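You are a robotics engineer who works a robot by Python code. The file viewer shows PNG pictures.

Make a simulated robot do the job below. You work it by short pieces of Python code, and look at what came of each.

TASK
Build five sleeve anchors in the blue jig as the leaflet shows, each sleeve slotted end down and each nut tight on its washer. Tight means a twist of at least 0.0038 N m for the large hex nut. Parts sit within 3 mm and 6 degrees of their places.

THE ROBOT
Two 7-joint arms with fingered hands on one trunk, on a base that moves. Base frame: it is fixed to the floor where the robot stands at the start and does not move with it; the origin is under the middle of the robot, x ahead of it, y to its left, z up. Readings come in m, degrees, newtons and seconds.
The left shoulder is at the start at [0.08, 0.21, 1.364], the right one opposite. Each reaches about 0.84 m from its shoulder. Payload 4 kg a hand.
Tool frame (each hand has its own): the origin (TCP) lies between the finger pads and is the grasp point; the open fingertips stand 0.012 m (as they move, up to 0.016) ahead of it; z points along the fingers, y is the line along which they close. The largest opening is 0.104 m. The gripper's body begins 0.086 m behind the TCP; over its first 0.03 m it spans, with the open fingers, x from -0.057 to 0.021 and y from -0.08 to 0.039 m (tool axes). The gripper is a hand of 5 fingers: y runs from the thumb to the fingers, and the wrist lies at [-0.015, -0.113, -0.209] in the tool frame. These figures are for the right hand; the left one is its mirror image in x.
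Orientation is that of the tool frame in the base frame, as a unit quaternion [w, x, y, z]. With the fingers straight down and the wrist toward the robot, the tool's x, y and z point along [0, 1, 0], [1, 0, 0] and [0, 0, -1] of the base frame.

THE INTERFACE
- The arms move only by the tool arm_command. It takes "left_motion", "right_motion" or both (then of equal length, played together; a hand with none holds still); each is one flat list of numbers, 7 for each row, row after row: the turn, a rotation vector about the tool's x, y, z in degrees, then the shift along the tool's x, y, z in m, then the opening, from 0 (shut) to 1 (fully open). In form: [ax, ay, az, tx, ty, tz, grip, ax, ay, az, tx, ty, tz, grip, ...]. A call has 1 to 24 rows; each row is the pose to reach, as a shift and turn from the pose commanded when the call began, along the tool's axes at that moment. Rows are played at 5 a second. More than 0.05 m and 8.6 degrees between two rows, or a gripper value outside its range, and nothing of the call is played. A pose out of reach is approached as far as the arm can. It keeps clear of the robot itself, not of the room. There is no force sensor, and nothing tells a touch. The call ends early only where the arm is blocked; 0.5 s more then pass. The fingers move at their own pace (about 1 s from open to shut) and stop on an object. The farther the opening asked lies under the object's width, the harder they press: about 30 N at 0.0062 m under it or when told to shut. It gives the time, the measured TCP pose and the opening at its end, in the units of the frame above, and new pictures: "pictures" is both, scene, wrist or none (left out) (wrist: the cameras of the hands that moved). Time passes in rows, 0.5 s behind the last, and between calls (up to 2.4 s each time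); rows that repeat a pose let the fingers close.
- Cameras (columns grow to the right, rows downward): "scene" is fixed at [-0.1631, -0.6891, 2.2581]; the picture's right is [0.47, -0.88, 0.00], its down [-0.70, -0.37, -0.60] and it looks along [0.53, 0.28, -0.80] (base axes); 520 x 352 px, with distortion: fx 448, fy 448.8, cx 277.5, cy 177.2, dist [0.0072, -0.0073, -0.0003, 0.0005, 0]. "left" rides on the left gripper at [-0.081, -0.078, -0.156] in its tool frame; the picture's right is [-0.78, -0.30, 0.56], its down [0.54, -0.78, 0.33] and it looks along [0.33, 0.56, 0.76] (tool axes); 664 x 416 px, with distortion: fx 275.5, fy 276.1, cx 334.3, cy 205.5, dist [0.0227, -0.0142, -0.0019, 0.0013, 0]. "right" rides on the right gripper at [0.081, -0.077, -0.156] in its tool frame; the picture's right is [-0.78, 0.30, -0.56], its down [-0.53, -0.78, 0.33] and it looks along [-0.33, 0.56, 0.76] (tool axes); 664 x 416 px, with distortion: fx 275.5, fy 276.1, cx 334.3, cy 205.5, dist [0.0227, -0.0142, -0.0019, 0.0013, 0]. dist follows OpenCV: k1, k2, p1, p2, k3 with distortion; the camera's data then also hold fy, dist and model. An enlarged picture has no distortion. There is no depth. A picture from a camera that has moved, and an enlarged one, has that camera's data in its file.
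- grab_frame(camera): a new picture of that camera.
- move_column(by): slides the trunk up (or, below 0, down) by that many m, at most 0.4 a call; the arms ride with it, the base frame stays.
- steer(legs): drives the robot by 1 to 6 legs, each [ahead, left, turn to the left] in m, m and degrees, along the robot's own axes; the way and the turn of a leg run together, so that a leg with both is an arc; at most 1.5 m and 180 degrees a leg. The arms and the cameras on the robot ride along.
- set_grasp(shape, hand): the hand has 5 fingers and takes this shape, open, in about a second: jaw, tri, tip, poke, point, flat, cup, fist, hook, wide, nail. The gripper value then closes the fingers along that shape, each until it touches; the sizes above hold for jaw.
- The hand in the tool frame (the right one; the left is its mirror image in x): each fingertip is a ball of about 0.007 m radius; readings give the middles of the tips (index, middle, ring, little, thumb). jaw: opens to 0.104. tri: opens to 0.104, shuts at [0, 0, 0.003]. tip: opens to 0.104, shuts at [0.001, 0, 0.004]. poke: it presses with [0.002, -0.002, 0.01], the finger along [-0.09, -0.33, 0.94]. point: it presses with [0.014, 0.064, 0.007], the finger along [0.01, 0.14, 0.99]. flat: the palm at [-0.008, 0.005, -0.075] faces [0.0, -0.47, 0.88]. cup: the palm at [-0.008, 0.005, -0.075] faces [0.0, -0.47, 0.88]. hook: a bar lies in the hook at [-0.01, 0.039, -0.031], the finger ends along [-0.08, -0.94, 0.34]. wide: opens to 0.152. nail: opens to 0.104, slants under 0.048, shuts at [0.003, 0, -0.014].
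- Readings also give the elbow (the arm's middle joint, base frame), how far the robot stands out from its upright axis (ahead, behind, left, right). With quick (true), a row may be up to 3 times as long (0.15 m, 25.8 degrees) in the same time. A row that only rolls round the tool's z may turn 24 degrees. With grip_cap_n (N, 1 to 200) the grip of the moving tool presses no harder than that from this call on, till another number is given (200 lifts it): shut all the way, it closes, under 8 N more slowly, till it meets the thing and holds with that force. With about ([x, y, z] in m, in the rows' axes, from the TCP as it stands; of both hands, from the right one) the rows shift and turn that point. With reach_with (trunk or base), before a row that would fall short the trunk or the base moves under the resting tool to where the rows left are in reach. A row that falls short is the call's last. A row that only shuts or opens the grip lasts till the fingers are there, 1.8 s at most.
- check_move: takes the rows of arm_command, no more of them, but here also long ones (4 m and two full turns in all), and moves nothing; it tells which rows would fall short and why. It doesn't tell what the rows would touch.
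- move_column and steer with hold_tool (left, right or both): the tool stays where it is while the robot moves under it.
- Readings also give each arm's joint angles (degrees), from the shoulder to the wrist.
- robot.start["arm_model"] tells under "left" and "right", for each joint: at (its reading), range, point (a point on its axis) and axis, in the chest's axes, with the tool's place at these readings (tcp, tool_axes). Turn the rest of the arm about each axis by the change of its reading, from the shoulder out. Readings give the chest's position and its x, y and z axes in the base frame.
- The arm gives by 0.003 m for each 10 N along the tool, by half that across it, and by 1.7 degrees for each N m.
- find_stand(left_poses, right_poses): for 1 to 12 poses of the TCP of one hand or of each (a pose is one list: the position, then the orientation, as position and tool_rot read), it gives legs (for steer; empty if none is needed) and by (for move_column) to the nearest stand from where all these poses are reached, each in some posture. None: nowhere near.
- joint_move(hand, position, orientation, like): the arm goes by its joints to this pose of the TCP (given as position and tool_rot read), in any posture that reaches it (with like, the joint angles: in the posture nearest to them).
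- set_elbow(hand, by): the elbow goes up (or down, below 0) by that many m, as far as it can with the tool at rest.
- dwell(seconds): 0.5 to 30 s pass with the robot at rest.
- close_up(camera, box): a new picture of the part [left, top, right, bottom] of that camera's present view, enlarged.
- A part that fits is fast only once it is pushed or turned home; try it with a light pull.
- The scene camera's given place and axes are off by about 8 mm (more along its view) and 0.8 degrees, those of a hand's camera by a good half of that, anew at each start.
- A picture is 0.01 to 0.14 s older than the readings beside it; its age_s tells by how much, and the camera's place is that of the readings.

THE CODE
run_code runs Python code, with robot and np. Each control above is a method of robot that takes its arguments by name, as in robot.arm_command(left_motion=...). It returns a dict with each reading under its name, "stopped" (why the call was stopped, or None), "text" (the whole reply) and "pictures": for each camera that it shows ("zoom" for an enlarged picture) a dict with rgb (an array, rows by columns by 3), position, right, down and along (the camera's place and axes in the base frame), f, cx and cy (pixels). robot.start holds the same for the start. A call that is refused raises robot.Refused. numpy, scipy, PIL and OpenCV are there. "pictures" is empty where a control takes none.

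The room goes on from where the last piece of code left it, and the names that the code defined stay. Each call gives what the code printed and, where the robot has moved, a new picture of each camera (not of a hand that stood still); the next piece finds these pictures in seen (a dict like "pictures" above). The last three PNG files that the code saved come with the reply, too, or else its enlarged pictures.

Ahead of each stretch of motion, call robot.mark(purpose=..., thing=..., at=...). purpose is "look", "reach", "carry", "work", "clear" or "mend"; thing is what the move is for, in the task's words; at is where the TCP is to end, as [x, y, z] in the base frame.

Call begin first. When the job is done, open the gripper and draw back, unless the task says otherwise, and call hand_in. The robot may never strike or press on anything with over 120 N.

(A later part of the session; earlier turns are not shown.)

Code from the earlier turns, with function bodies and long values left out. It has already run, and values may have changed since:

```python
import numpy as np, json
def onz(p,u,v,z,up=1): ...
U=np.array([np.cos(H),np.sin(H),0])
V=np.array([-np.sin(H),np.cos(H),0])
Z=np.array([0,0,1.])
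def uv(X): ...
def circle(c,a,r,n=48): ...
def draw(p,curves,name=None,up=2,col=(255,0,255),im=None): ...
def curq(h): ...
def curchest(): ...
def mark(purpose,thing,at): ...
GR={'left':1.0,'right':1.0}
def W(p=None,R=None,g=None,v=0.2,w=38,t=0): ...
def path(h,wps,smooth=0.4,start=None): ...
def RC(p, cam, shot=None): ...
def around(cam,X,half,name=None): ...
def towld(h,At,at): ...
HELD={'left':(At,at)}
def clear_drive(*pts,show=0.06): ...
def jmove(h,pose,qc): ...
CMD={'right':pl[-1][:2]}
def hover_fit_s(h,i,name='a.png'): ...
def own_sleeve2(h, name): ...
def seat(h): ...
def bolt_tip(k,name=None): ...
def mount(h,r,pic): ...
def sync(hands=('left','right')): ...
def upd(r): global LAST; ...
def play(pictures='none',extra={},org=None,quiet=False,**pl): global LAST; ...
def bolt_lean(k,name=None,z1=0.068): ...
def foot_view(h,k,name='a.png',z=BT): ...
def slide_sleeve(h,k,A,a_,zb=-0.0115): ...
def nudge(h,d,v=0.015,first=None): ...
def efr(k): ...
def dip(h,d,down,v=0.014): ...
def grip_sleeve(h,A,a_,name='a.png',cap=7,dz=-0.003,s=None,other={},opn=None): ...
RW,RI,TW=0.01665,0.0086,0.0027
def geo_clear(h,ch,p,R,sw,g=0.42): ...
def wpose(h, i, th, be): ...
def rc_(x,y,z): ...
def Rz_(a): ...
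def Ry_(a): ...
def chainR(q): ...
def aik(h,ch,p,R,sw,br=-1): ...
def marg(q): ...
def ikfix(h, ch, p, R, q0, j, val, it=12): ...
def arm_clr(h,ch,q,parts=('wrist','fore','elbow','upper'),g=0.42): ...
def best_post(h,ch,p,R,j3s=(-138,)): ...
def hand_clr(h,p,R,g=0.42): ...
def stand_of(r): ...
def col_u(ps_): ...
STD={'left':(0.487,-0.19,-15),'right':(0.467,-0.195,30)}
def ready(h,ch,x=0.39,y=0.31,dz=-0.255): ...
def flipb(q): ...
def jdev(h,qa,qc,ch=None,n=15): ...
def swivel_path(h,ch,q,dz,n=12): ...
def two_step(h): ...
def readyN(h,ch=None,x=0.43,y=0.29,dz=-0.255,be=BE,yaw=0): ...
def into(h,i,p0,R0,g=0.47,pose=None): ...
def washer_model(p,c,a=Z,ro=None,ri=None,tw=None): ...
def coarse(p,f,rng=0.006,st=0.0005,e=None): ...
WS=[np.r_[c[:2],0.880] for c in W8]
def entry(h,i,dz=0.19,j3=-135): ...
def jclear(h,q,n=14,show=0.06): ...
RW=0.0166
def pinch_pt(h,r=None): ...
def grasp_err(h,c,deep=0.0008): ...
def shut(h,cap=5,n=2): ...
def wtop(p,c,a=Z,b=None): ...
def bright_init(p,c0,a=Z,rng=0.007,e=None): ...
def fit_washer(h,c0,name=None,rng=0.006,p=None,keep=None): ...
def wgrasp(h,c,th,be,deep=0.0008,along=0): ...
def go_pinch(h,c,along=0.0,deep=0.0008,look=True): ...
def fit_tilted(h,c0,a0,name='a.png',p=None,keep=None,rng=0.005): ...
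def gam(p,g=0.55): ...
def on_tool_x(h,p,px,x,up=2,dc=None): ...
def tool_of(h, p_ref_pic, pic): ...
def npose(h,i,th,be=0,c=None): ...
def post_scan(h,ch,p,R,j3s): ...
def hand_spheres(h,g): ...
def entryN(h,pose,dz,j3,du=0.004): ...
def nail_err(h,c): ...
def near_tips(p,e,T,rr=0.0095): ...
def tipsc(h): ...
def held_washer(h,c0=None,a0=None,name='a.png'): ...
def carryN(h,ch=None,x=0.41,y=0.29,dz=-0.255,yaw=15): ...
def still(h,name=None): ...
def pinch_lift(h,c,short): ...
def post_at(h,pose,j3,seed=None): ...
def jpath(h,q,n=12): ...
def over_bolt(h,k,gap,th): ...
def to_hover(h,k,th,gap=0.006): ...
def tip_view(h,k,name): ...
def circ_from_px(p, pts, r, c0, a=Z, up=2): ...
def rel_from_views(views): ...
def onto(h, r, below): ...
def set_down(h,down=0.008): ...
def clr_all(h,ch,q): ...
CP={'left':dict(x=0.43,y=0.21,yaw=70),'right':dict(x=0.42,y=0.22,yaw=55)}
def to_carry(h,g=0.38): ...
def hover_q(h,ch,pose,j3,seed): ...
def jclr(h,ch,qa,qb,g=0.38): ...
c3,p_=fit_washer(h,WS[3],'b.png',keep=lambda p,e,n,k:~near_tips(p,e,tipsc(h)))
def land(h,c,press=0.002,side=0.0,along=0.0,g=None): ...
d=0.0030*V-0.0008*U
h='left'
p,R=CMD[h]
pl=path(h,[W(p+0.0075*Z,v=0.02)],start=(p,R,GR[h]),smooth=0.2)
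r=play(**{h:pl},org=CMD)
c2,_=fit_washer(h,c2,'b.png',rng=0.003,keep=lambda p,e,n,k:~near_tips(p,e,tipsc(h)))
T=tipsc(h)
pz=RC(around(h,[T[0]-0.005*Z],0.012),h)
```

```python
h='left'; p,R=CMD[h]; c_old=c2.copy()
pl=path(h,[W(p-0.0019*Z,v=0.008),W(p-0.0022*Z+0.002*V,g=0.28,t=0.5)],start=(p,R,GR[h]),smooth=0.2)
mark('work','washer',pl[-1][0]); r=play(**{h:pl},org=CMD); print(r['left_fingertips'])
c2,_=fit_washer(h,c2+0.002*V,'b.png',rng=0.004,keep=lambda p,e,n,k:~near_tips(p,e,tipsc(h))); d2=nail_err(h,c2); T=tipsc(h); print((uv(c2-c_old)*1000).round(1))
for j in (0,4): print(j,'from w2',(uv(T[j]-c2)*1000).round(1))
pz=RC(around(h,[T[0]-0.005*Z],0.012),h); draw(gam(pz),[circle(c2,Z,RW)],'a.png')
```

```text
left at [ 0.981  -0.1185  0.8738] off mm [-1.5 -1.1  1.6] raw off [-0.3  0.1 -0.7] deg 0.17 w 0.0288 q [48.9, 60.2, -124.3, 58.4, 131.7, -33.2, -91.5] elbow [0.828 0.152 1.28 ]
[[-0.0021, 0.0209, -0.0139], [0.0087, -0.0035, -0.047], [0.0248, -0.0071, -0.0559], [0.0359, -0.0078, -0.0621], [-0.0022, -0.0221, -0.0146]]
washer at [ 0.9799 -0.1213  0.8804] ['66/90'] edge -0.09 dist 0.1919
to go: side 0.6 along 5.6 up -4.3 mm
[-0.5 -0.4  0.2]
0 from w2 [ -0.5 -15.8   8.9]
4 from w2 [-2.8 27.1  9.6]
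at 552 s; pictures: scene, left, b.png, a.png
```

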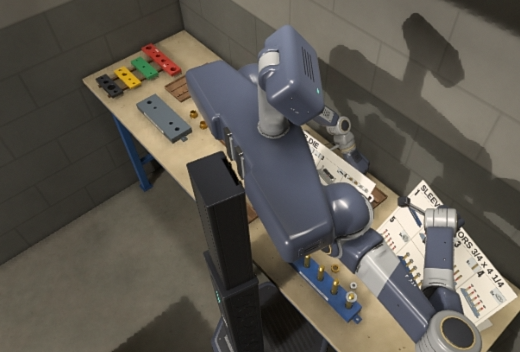

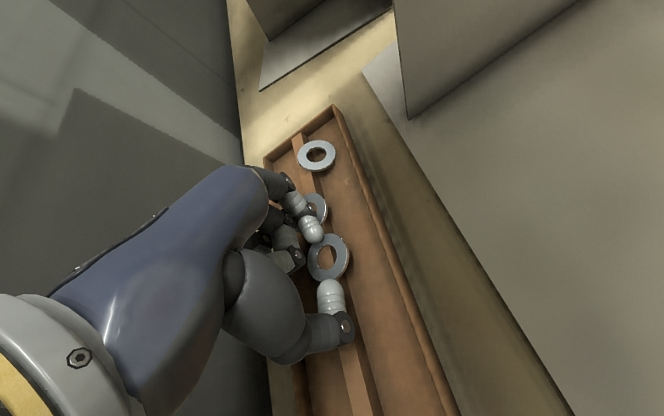

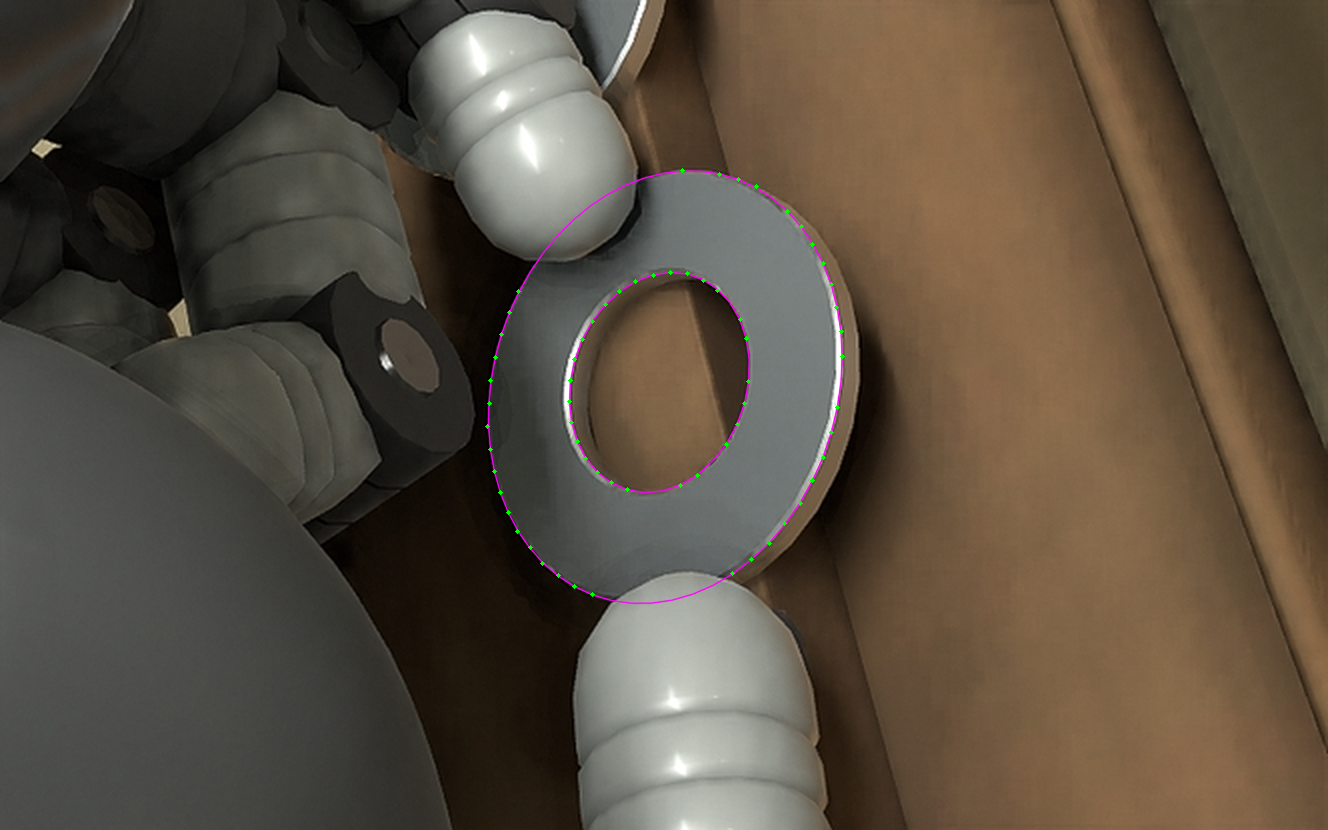

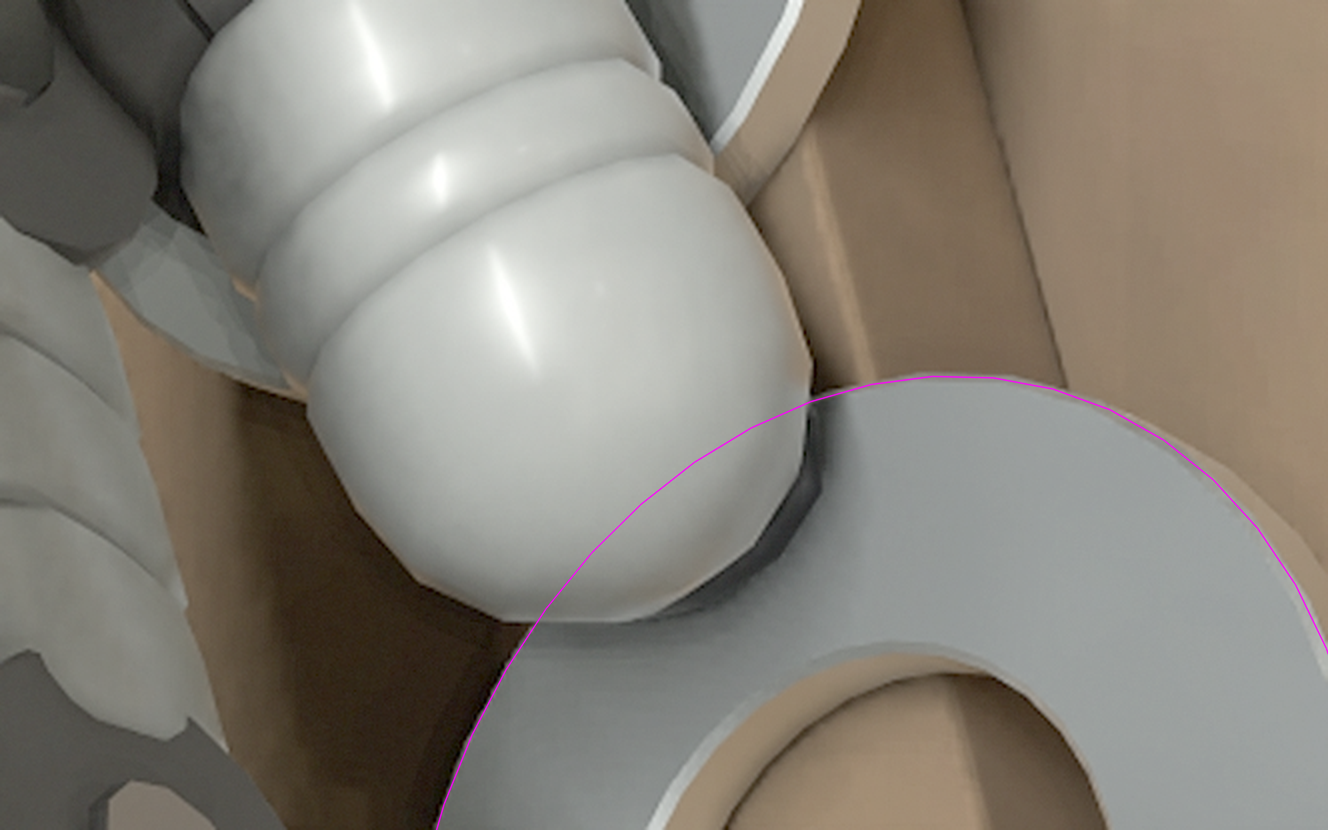

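```python
h='left'; p,R=CMD[h]; c_old=c2.copy()
a=p+0.0135*V
pl=path(h,[W(p+0.0012*Z+0.002*V,v=0.01),W(a+0.0012*Z,v=0.025),W(a-0.0030*Z,v=0.012),W(t=0.15),W(a-0.0030*Z+0.014*V,v=0.02)],start=(p,R,GR[h]),smooth=0.2)
mark('mend','washer',pl[-1][0]); r=play(**{h:pl},org=CMD); print(r['left_fingertips'],r['left_joint angles'])
c2,_=fit_washer(h,c2+0.006*V,'b.png',rng=0.007,keep=lambda p,e,n,k:~near_tips(p,e,tipsc(h))); d2=nail_err(h,c2); T=tipsc(h); print((uv(c2-c_old)*1000).round(1))
for j in (0,4): print(j,'from w2',(uv(T[j]-c2)*1000).round(1))
```

```text
left at [ 0.9804 -0.0893  0.8694] off mm [-2.1  0.6  0.3] raw off [-0.3 -0.6  0.4] deg 0.18 w 0.0301 q [52.9, 59.4, -123.4, 57.3, 130.8, -36.3, -94.9] elbow [0.815 0.166 1.278]
[[-0.0021, 0.0218, -0.0143], [0.0087, -0.0035, -0.047], [0.025, -0.0081, -0.055], [0.0359, -0.0078, -0.0621], [-0.0022, -0.0221, -0.0146]] [52.9, 59.4, -123.4, 57.3, 130.8, -36.3, -94.9]
washer at [ 0.9785 -0.1106  0.8805] ['27/90'] edge 0.2 dist 0.1961
to go: side -1.1 along 24.0 up 0.1 mm
[-1.4 10.7  0.1]
0 from w2 [0.4 1.8 4.9]
4 from w2 [-2.  45.6  5.2]
at 554 s; pictures: scene, left, b.png
```

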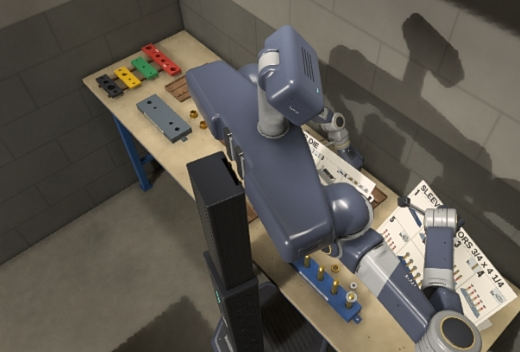

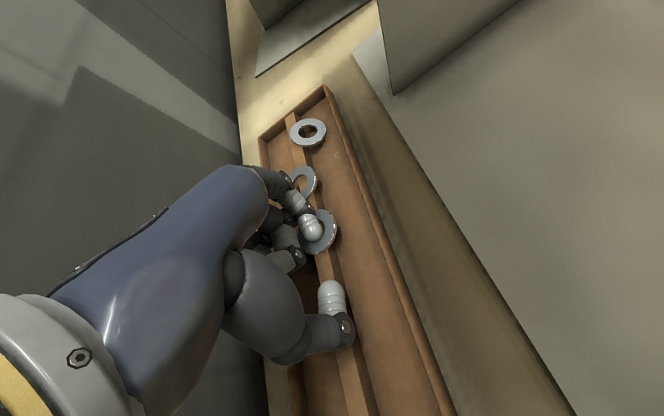

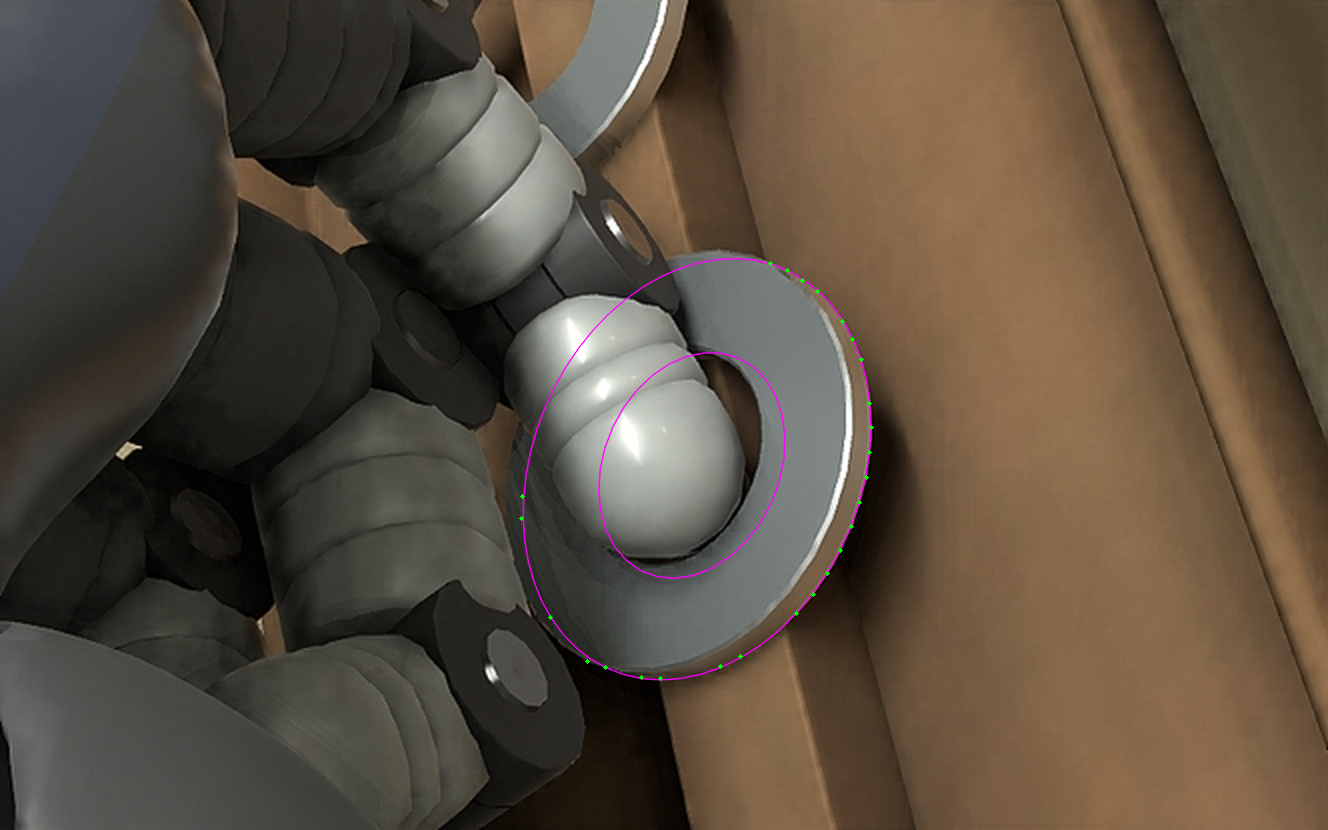

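```python
h='left'; p,R=CMD[h]
pl=path(h,[W(p-0.003*V,v=0.02),W(p-0.004*V+0.008*Z,v=0.025),W(p-0.0255*V+0.009*Z,g=0.36,v=0.04)],start=(p,R,GR[h]),smooth=0.2)
mark('reach','washer',pl[-1][0]); r=play(**{h:pl},org=CMD); print(r['left_fingertips'],r['left_joint angles'])
c2,_=fit_washer(h,c2+0.002*U-0.001*V,'b.png',rng=0.005,keep=lambda p,e,n,k:~near_tips(p,e,tipsc(h))); d2=nail_err(h,c2); T=tipsc(h); print((uv(c2-c_old)*1000).round(1))
for j in (0,4): print(j,'from w2',(uv(T[j]-c2)*1000).round(1))
c3b,p3=fit_washer(h,c3,'a.png',rng=0.003,keep=lambda p,e,n,k:~near_tips(p,e,tipsc(h)))
```

```text
left at [ 0.982  -0.1151  0.879 ] off mm [-0.5  0.3  0.9] raw off [-0.7 -2.2 -0.6] deg 0.18 w 0.0376 q [50.5, 60.1, -122.4, 60.0, 127.3, -34.3, -88.7] elbow [0.822 0.16  1.28 ]
[[-0.0023, 0.0265, -0.0138], [0.0087, -0.0035, -0.047], [0.025, -0.0081, -0.055], [0.0359, -0.0078, -0.0621], [-0.001, -0.0258, -0.0152]] [50.5, 60.1, -122.4, 60.0, 127.3, -34.3, -88.7]
washer at [ 0.9826 -0.1126  0.8794] ['73/90'] edge -0.09 dist 0.1958
to go: side 2.6 along 0.5 up -10.6 mm
[ 2.7  8.7 -1.1]
0 from w2 [ -2.1 -26.7  15.1]
4 from w2 [-3.5 25.6 16.5]
washer at [ 0.9864 -0.1592  0.8799] ['35/90'] edge -0.04 dist 0.2179
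at 556 s; pictures: scene, left, b.png, a.png
```

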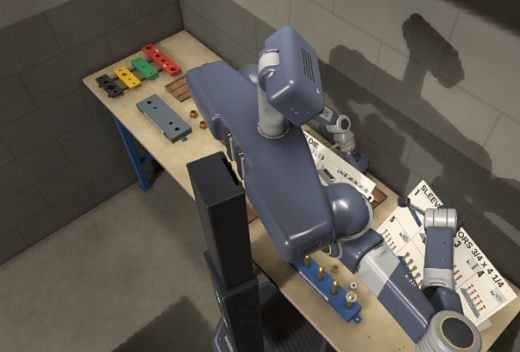

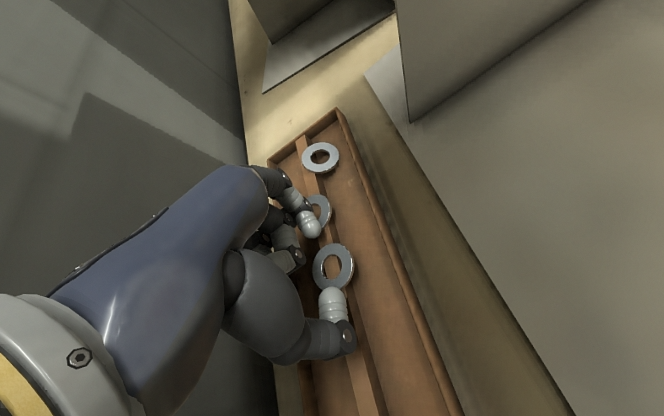

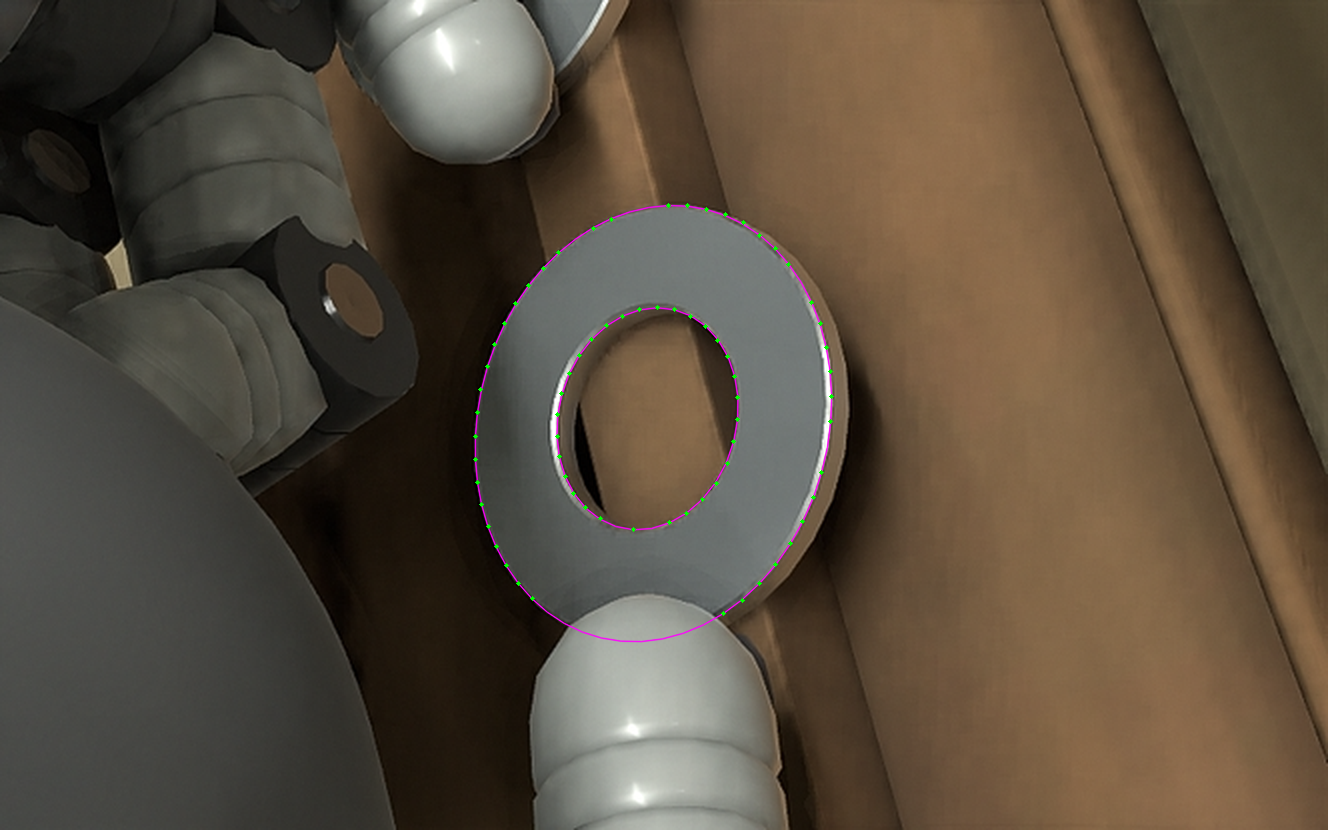

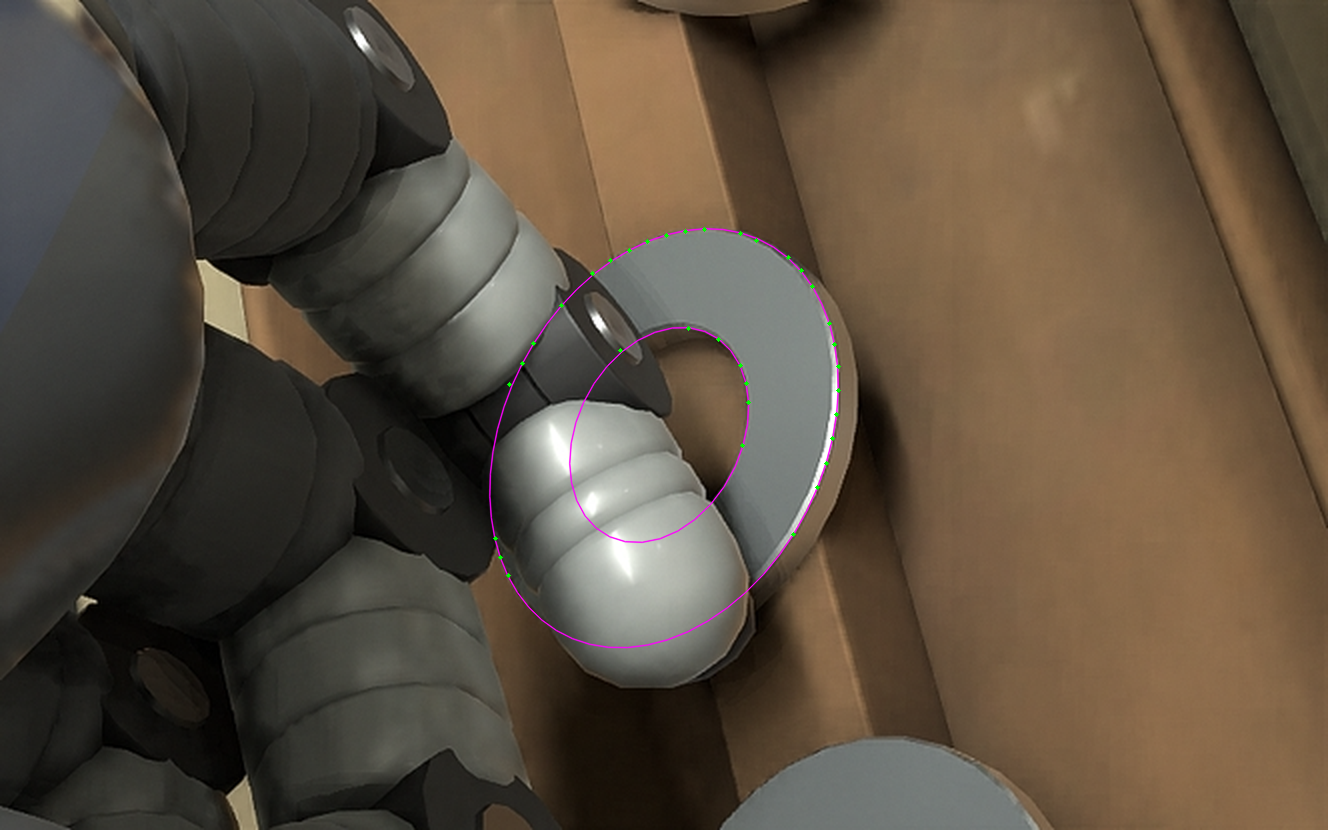

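```python
h='left'; WS[3]=np.r_[c3b[:2],0.881]; c2,short=land(h,c2,along=-0.0012,side=-0.0008); T=tipsc(h)
for j in (0,4): print(j,'from w2',(uv(T[j]-c2)*1000).round(1))
```

```text
to go: side 2.6 along 0.5 up -10.6 mm
left at [ 0.9849 -0.1142  0.8696] off mm [0.7 0.4 4.1] raw off [-0.5 -2.   2.8] deg 0.42 w 0.0375 q [49.8, 57.8, -120.6, 56.5, 127.4, -35.6, -91.2] elbow [0.818 0.151 1.273]
[[-0.0017, 0.0254, -0.0156], [0.0087, -0.0035, -0.047], [0.025, -0.0081, -0.055], [0.0359, -0.0078, -0.0621], [-0.0014, -0.0272, -0.015]]
washer at [ 0.9834 -0.1122  0.8801] ['87/90'] edge -0.09 dist 0.1868
to go: side 0.4 along 0.8 up -0.5 mm
short by 2.5 mm
0 from w2 [  0.6 -25.    7. ]
4 from w2 [-1.8 27.5  6. ]
at 558 s; pictures: scene, left, a.png
```

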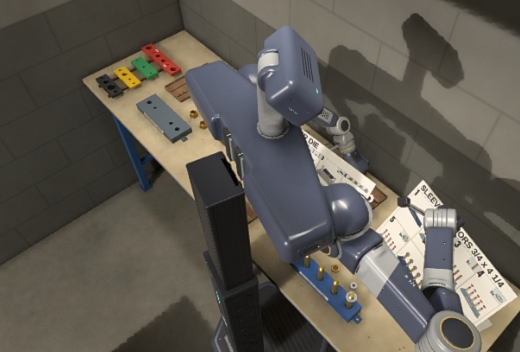

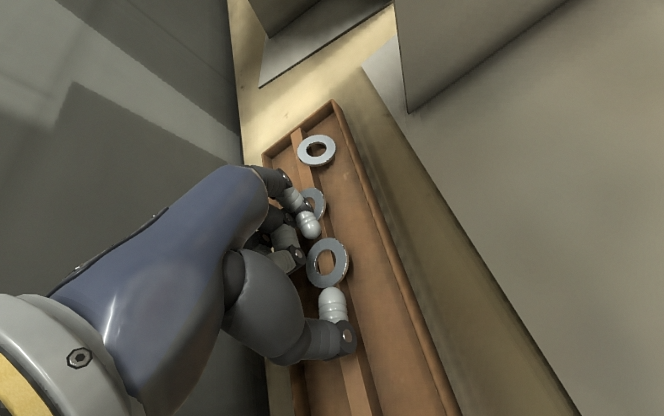

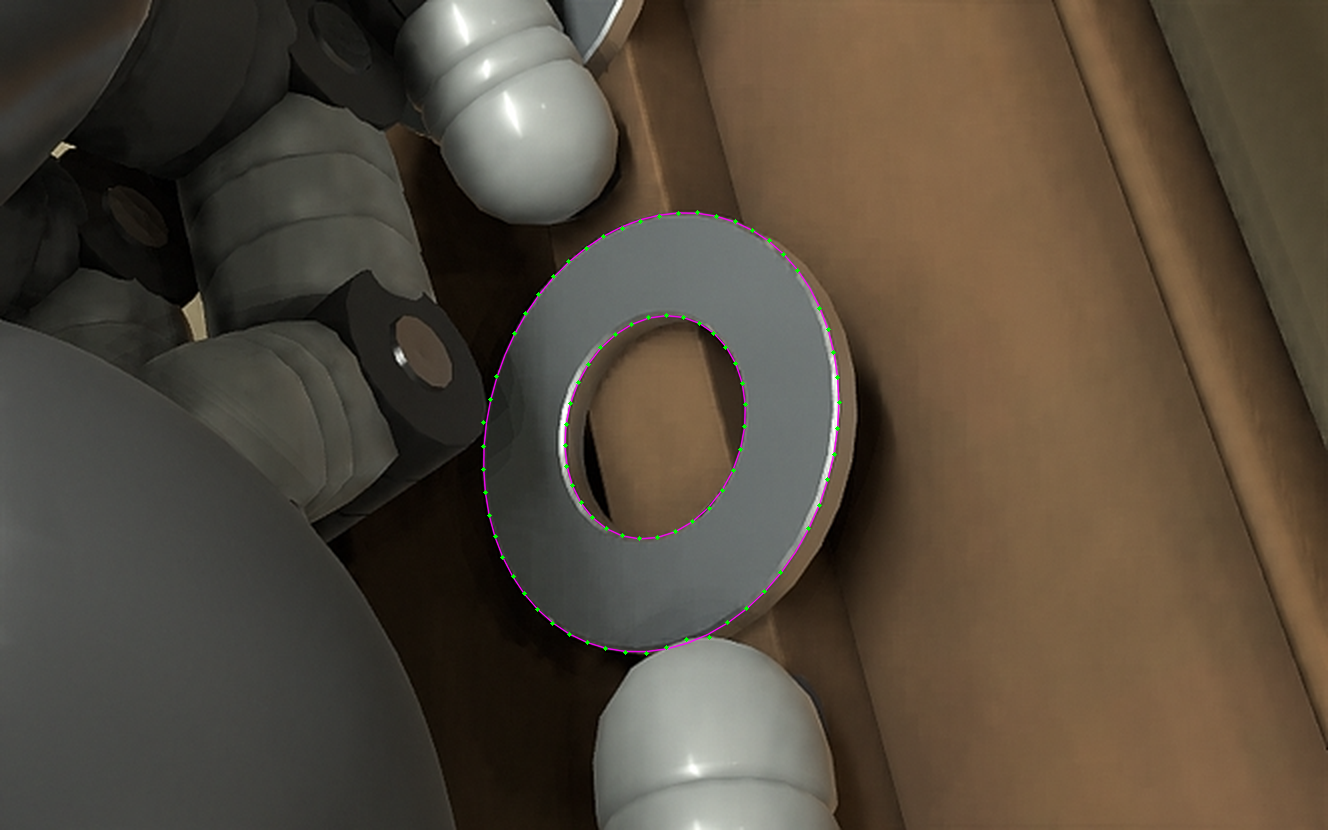

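```python
h='left'; ok=pinch_lift(h,c2,short); print(ok)
```

```text
left at [ 0.985  -0.1141  0.8695] off mm [0.8 0.4 3.1] raw off [-0.4 -1.9  1.9] deg 0.29 w 0.0301 q [49.9, 57.9, -120.8, 56.8, 127.3, -35.4, -91.0] elbow [0.82  0.155 1.272]
[[-0.0021, 0.021, -0.0152], [0.0082, -0.0035, -0.0494], [0.0252, -0.0069, -0.0574], [0.0358, -0.0081, -0.0633], [-0.0023, -0.023, -0.0152]]
left washer ['66/90'] [ 0.9831 -0.1109  0.8799] in tool [ -1.7  -3.3 -10.5] tilt u,v [-0.1  0.1] tips: up [7.8, 7.7] r [21.9, 22.2] w 0.0301
left at [ 0.9834 -0.1145  0.8696] off mm [-0.8  0.1 -1.7] raw off [-0.1 -0.5  0.1] deg 0.16 w 0.0279 q [50.1, 58.5, -121.2, 57.7, 126.9, -35.2, -90.1] elbow [0.821 0.157 1.273]
left washer ['69/90'] [ 0.9813 -0.1125  0.8788] in tool [-2.  -2.  -9.2] tilt u,v [ 0.1 -2. ] tips: up [8.2, 8.2] r [19.7, 23.6] w 0.0279
rose -1.1 mm
False
at 560 s; pictures: scene, left, a.png
```

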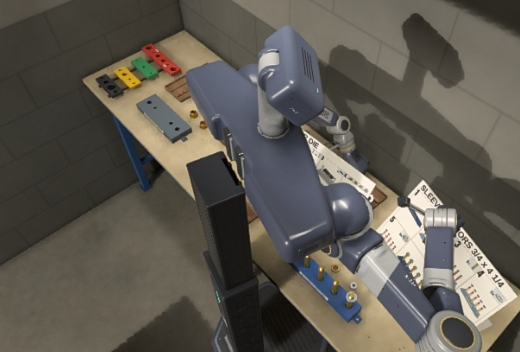

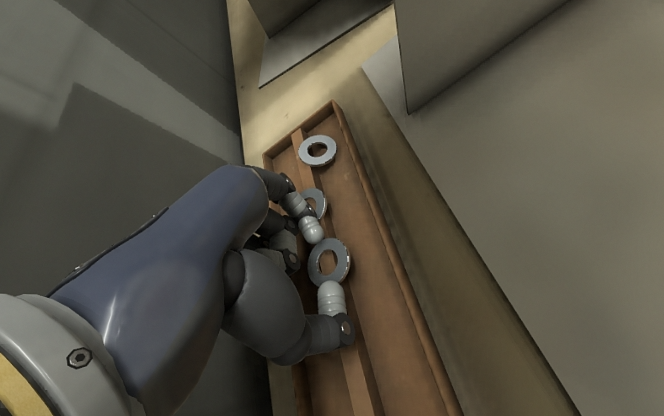

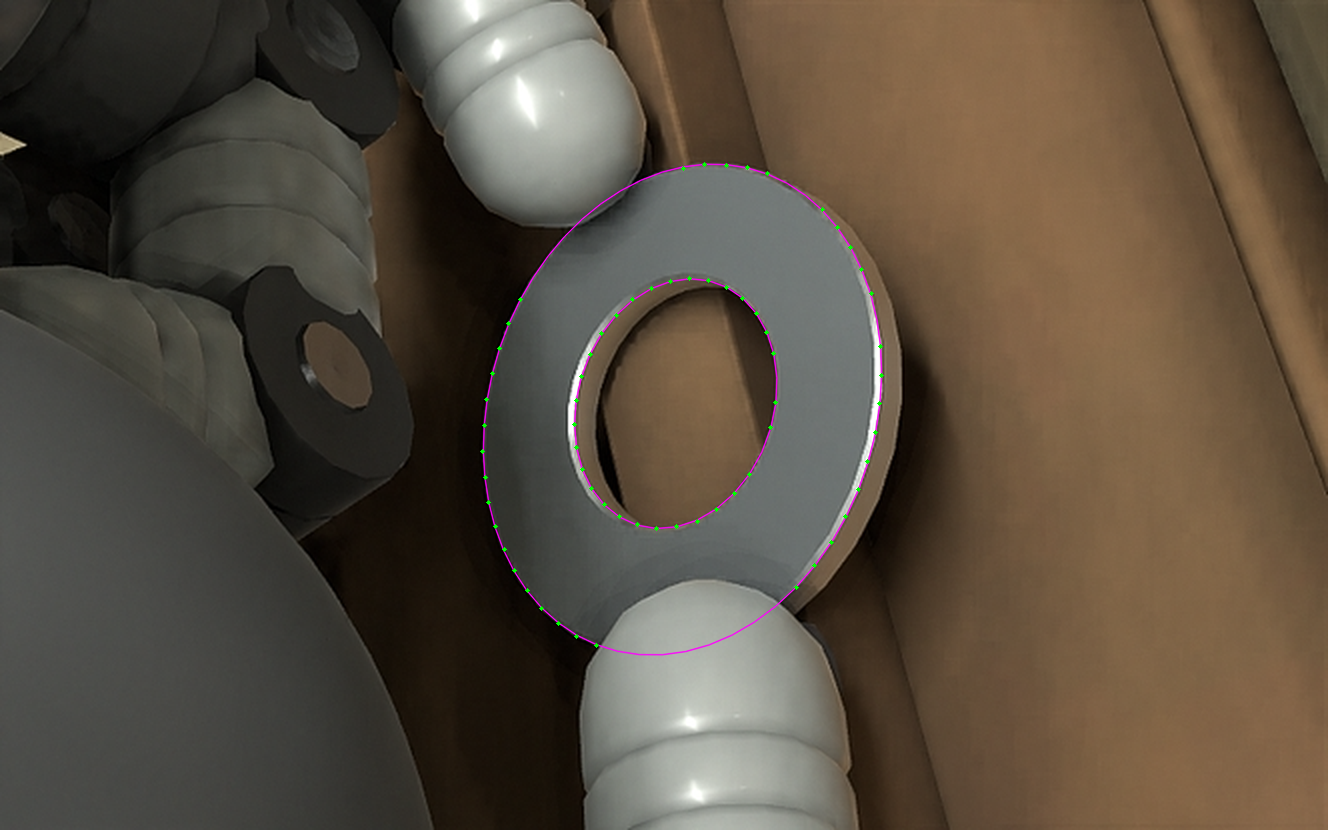

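```python
h='left'; p,R=CMD[h]; c1=towld(h,*HELD[h])[0]
pl=path(h,[W(p+0.009*Z,v=0.02)],start=(p,R,0.0),smooth=0.3); r=play(**{h:pl},org=CMD); still(h,'b.png'); c_,a_=held_washer(h); print((uv(c_-c1)*1000).round(1))
```

```text
left at [ 0.9835 -0.114   0.8812] off mm [-0.7  0.6  0.9] raw off [-0.5 -0.7 -1.7] deg 0.07 w 0.0278 q [50.8, 59.9, -121.6, 59.8, 126.2, -34.9, -88.3] elbow [0.823 0.159 1.281]
left in-hand change [-0.3 -0.4 -0.3] [ 0.8 -0.2] ['76/110'] w 0.0278
left washer ['69/90'] [ 0.9811 -0.1117  0.8907] in tool [-2.2 -2.4 -9.4] tilt u,v [ 0.2 -0.9] tips: up [7.6, 8.4] r [20.2, 23.1] w 0.0278
[-0.2  0.9 11.8]
at 561 s; pictures: scene, left, b.png, a.png
```

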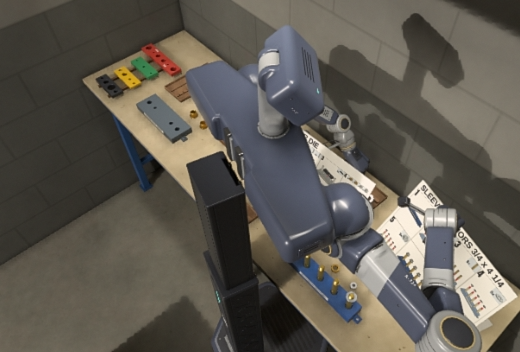

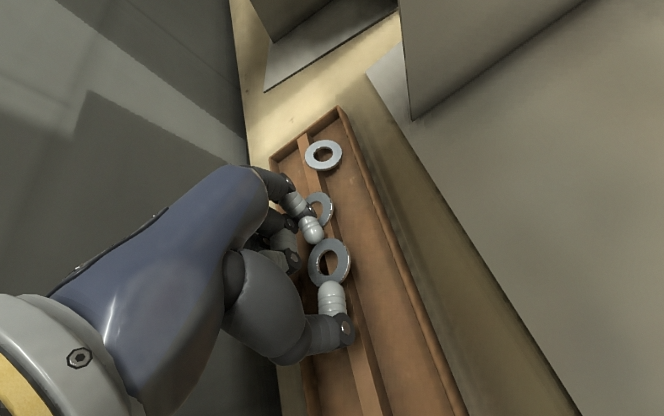

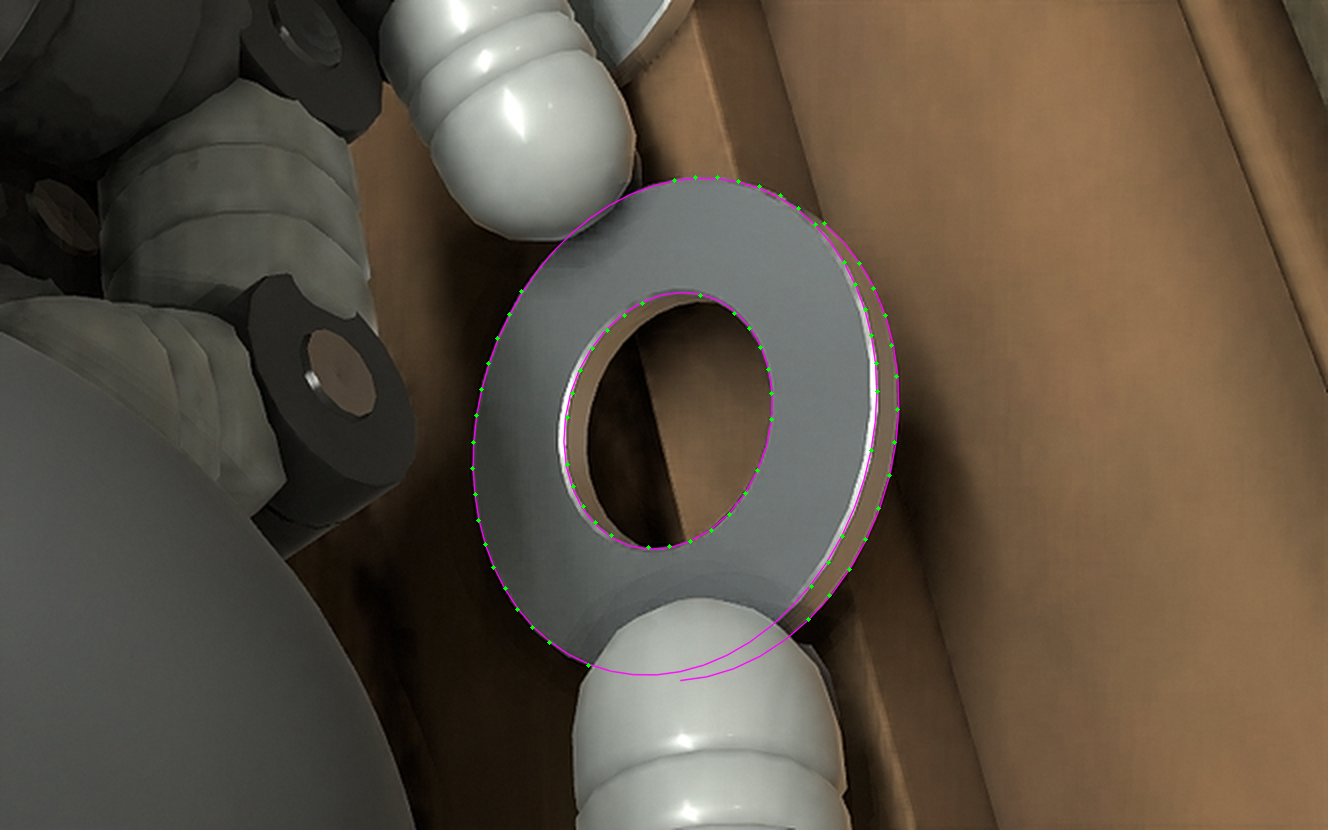

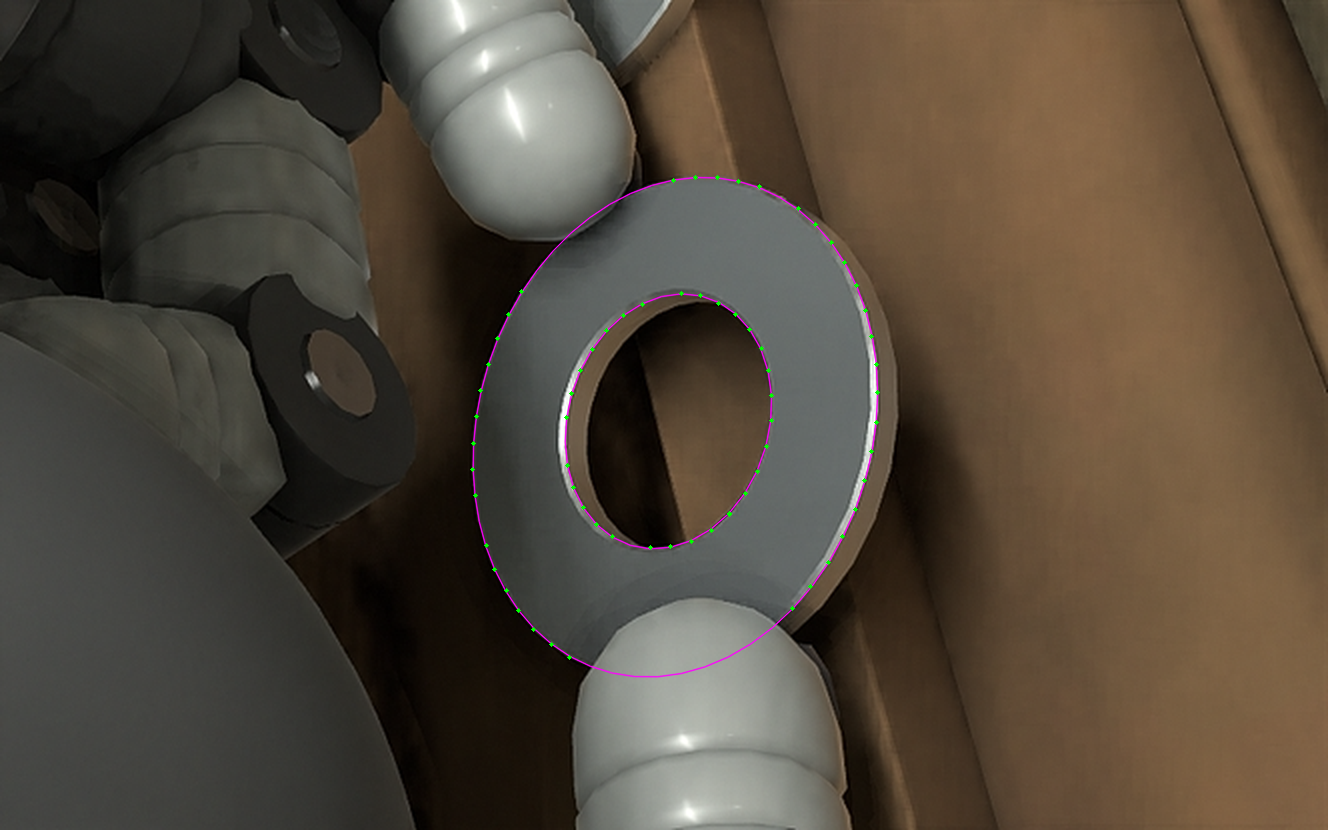

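```python
h='left'; PC_=carryN(h,**CP[h]); qc=post_at(h,PC_,-108,seed=np.radians([75.7,98.2,-106.3,109.9,123.1,-45.7,-54.2])); print(np.degrees(qc).round(0))
if jclear(h,qc)>0.014:
    mark('carry','washer',PC_[0]); r=jmove(h,PC_,qc); CMD[h]=PC_; still(h,'b.png'); held_washer(h)
    print(clear_drive(STD['right']))
```

```text
[  75.  100. -108.  110.  126.  -44.  -56.]
dev [0.055 0.    0.322] min z 0.88
clearance: [('left hand wall', 9, 4), ('left wrist wall', 15, 4), ('left fore wall', 25, 3), ('left hand table', 26, 0), ('left hand card1', 29, 3), ('left fore card1', 30, 0)]
at 561 s; pictures: none, as the robot has not moved
```

```python
h='left'; ch=curchest(); res=[]
for x in (0.35,0.365,0.38):
  for y in (0.17,0.20,0.22):
    for j3 in (-100,-106):
        P_=carryN(h,x=x,y=y,yaw=70); q=post_at(h,P_,j3,seed=np.radians([75.7,98.2,-106.3,109.9,123.1,-45.7,-54.2])); c=jclr(h,ch,curq(h),q); res.append((c[0][0],x,y,j3,np.degrees(q).round(0).tolist(),c[:3]))
for r_ in sorted(res,key=lambda t:-t[0])[:6]: print(r_)
```

```text
(20, 0.38, 0.2, -100, [76.0, 89.0, -100.0, 113.0, 110.0, -52.0, -43.0], [(20, 'hand', 'card1'), (21, 'wrist', 'wall'), (22, 'hand', 'wall')])
(20, 0.38, 0.22, -100, [79.0, 89.0, -100.0, 111.0, 113.0, -53.0, -48.0], [(20, 'hand', 'wall'), (20, 'wrist', 'wall'), (22, 'hand', 'card1')])
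(19, 0.35, 0.2, -106, [79.0, 98.0, -106.0, 119.0, 117.0, -43.0, -47.0], [(19, 'hand', 'wall'), (20, 'hand', 'card1'), (22, 'wrist', 'wall')])
(19, 0.365, 0.22, -100, [81.0, 89.0, -100.0, 114.0, 112.0, -54.0, -48.0], [(19, 'hand', 'card1'), (22, 'wrist', 'wall'), (23, 'hand', 'wall')])
(18, 0.35, 0.17, -106, [74.0, 97.0, -106.0, 121.0, 111.0, -40.0, -37.0], [(18, 'hand', 'card1'), (21, 'hand', 'wall'), (23, 'wrist', 'wall')])
(18, 0.365, 0.17, -106, [72.0, 98.0, -106.0, 118.0, 113.0, -40.0, -38.0], [(18, 'hand', 'wall'), (21, 'hand', 'card1'), (21, 'wrist', 'wall')])
at 561 s; pictures: none, as the robot has not moved
```

```python
h='left'; PC_=carryN(h,x=0.372,y=0.21,yaw=70); qc=post_at(h,PC_,-103,seed=np.radians([75.7,98.2,-106.3,109.9,123.1,-45.7,-54.2])); print(np.degrees(qc).round(0))
if jclear(h,qc)>0.014:
    mark('carry','washer',PC_[0]); r=jmove(h,PC_,qc); CMD[h]=PC_; still(h,'b.png'); held_washer(h)
    print(clear_drive(STD['right']))
```

```text
[  78.   93. -103.  113.  115.  -48.  -48.]
dev [0.05 0.   0.32] min z 0.88
clearance: [('left hand wall', 18, 3), ('left wrist wall', 20, 3), ('left hand card1', 23, 3), ('left hand table', 26, 0), ('left fore card1', 30, 0), ('left fore wall', 30, 3)]
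left [ 0.9003 -0.0861  1.1661] [78.7, 89.7, -101.4, 113.6, 111.2, -51.1, -46.0] 563.4
left in-hand change [ 0.1  0.2 -0.1] [-0.3 -0.6] ['53/110'] w 0.0268
left washer ['16/90'] [ 0.894  -0.0787  1.1765] in tool [ -5.8  -7.9 -10.3] tilt u,v [ 2.3 -1.6] tips: up [7.6, 7.2] r [26.5, 16.9] w 0.0268
drive clearance: [('base leg 0', 37), ('left hand card1', 45)]
0.03675282656115829
at 563 s; pictures: scene, left, b.png, a.png
```

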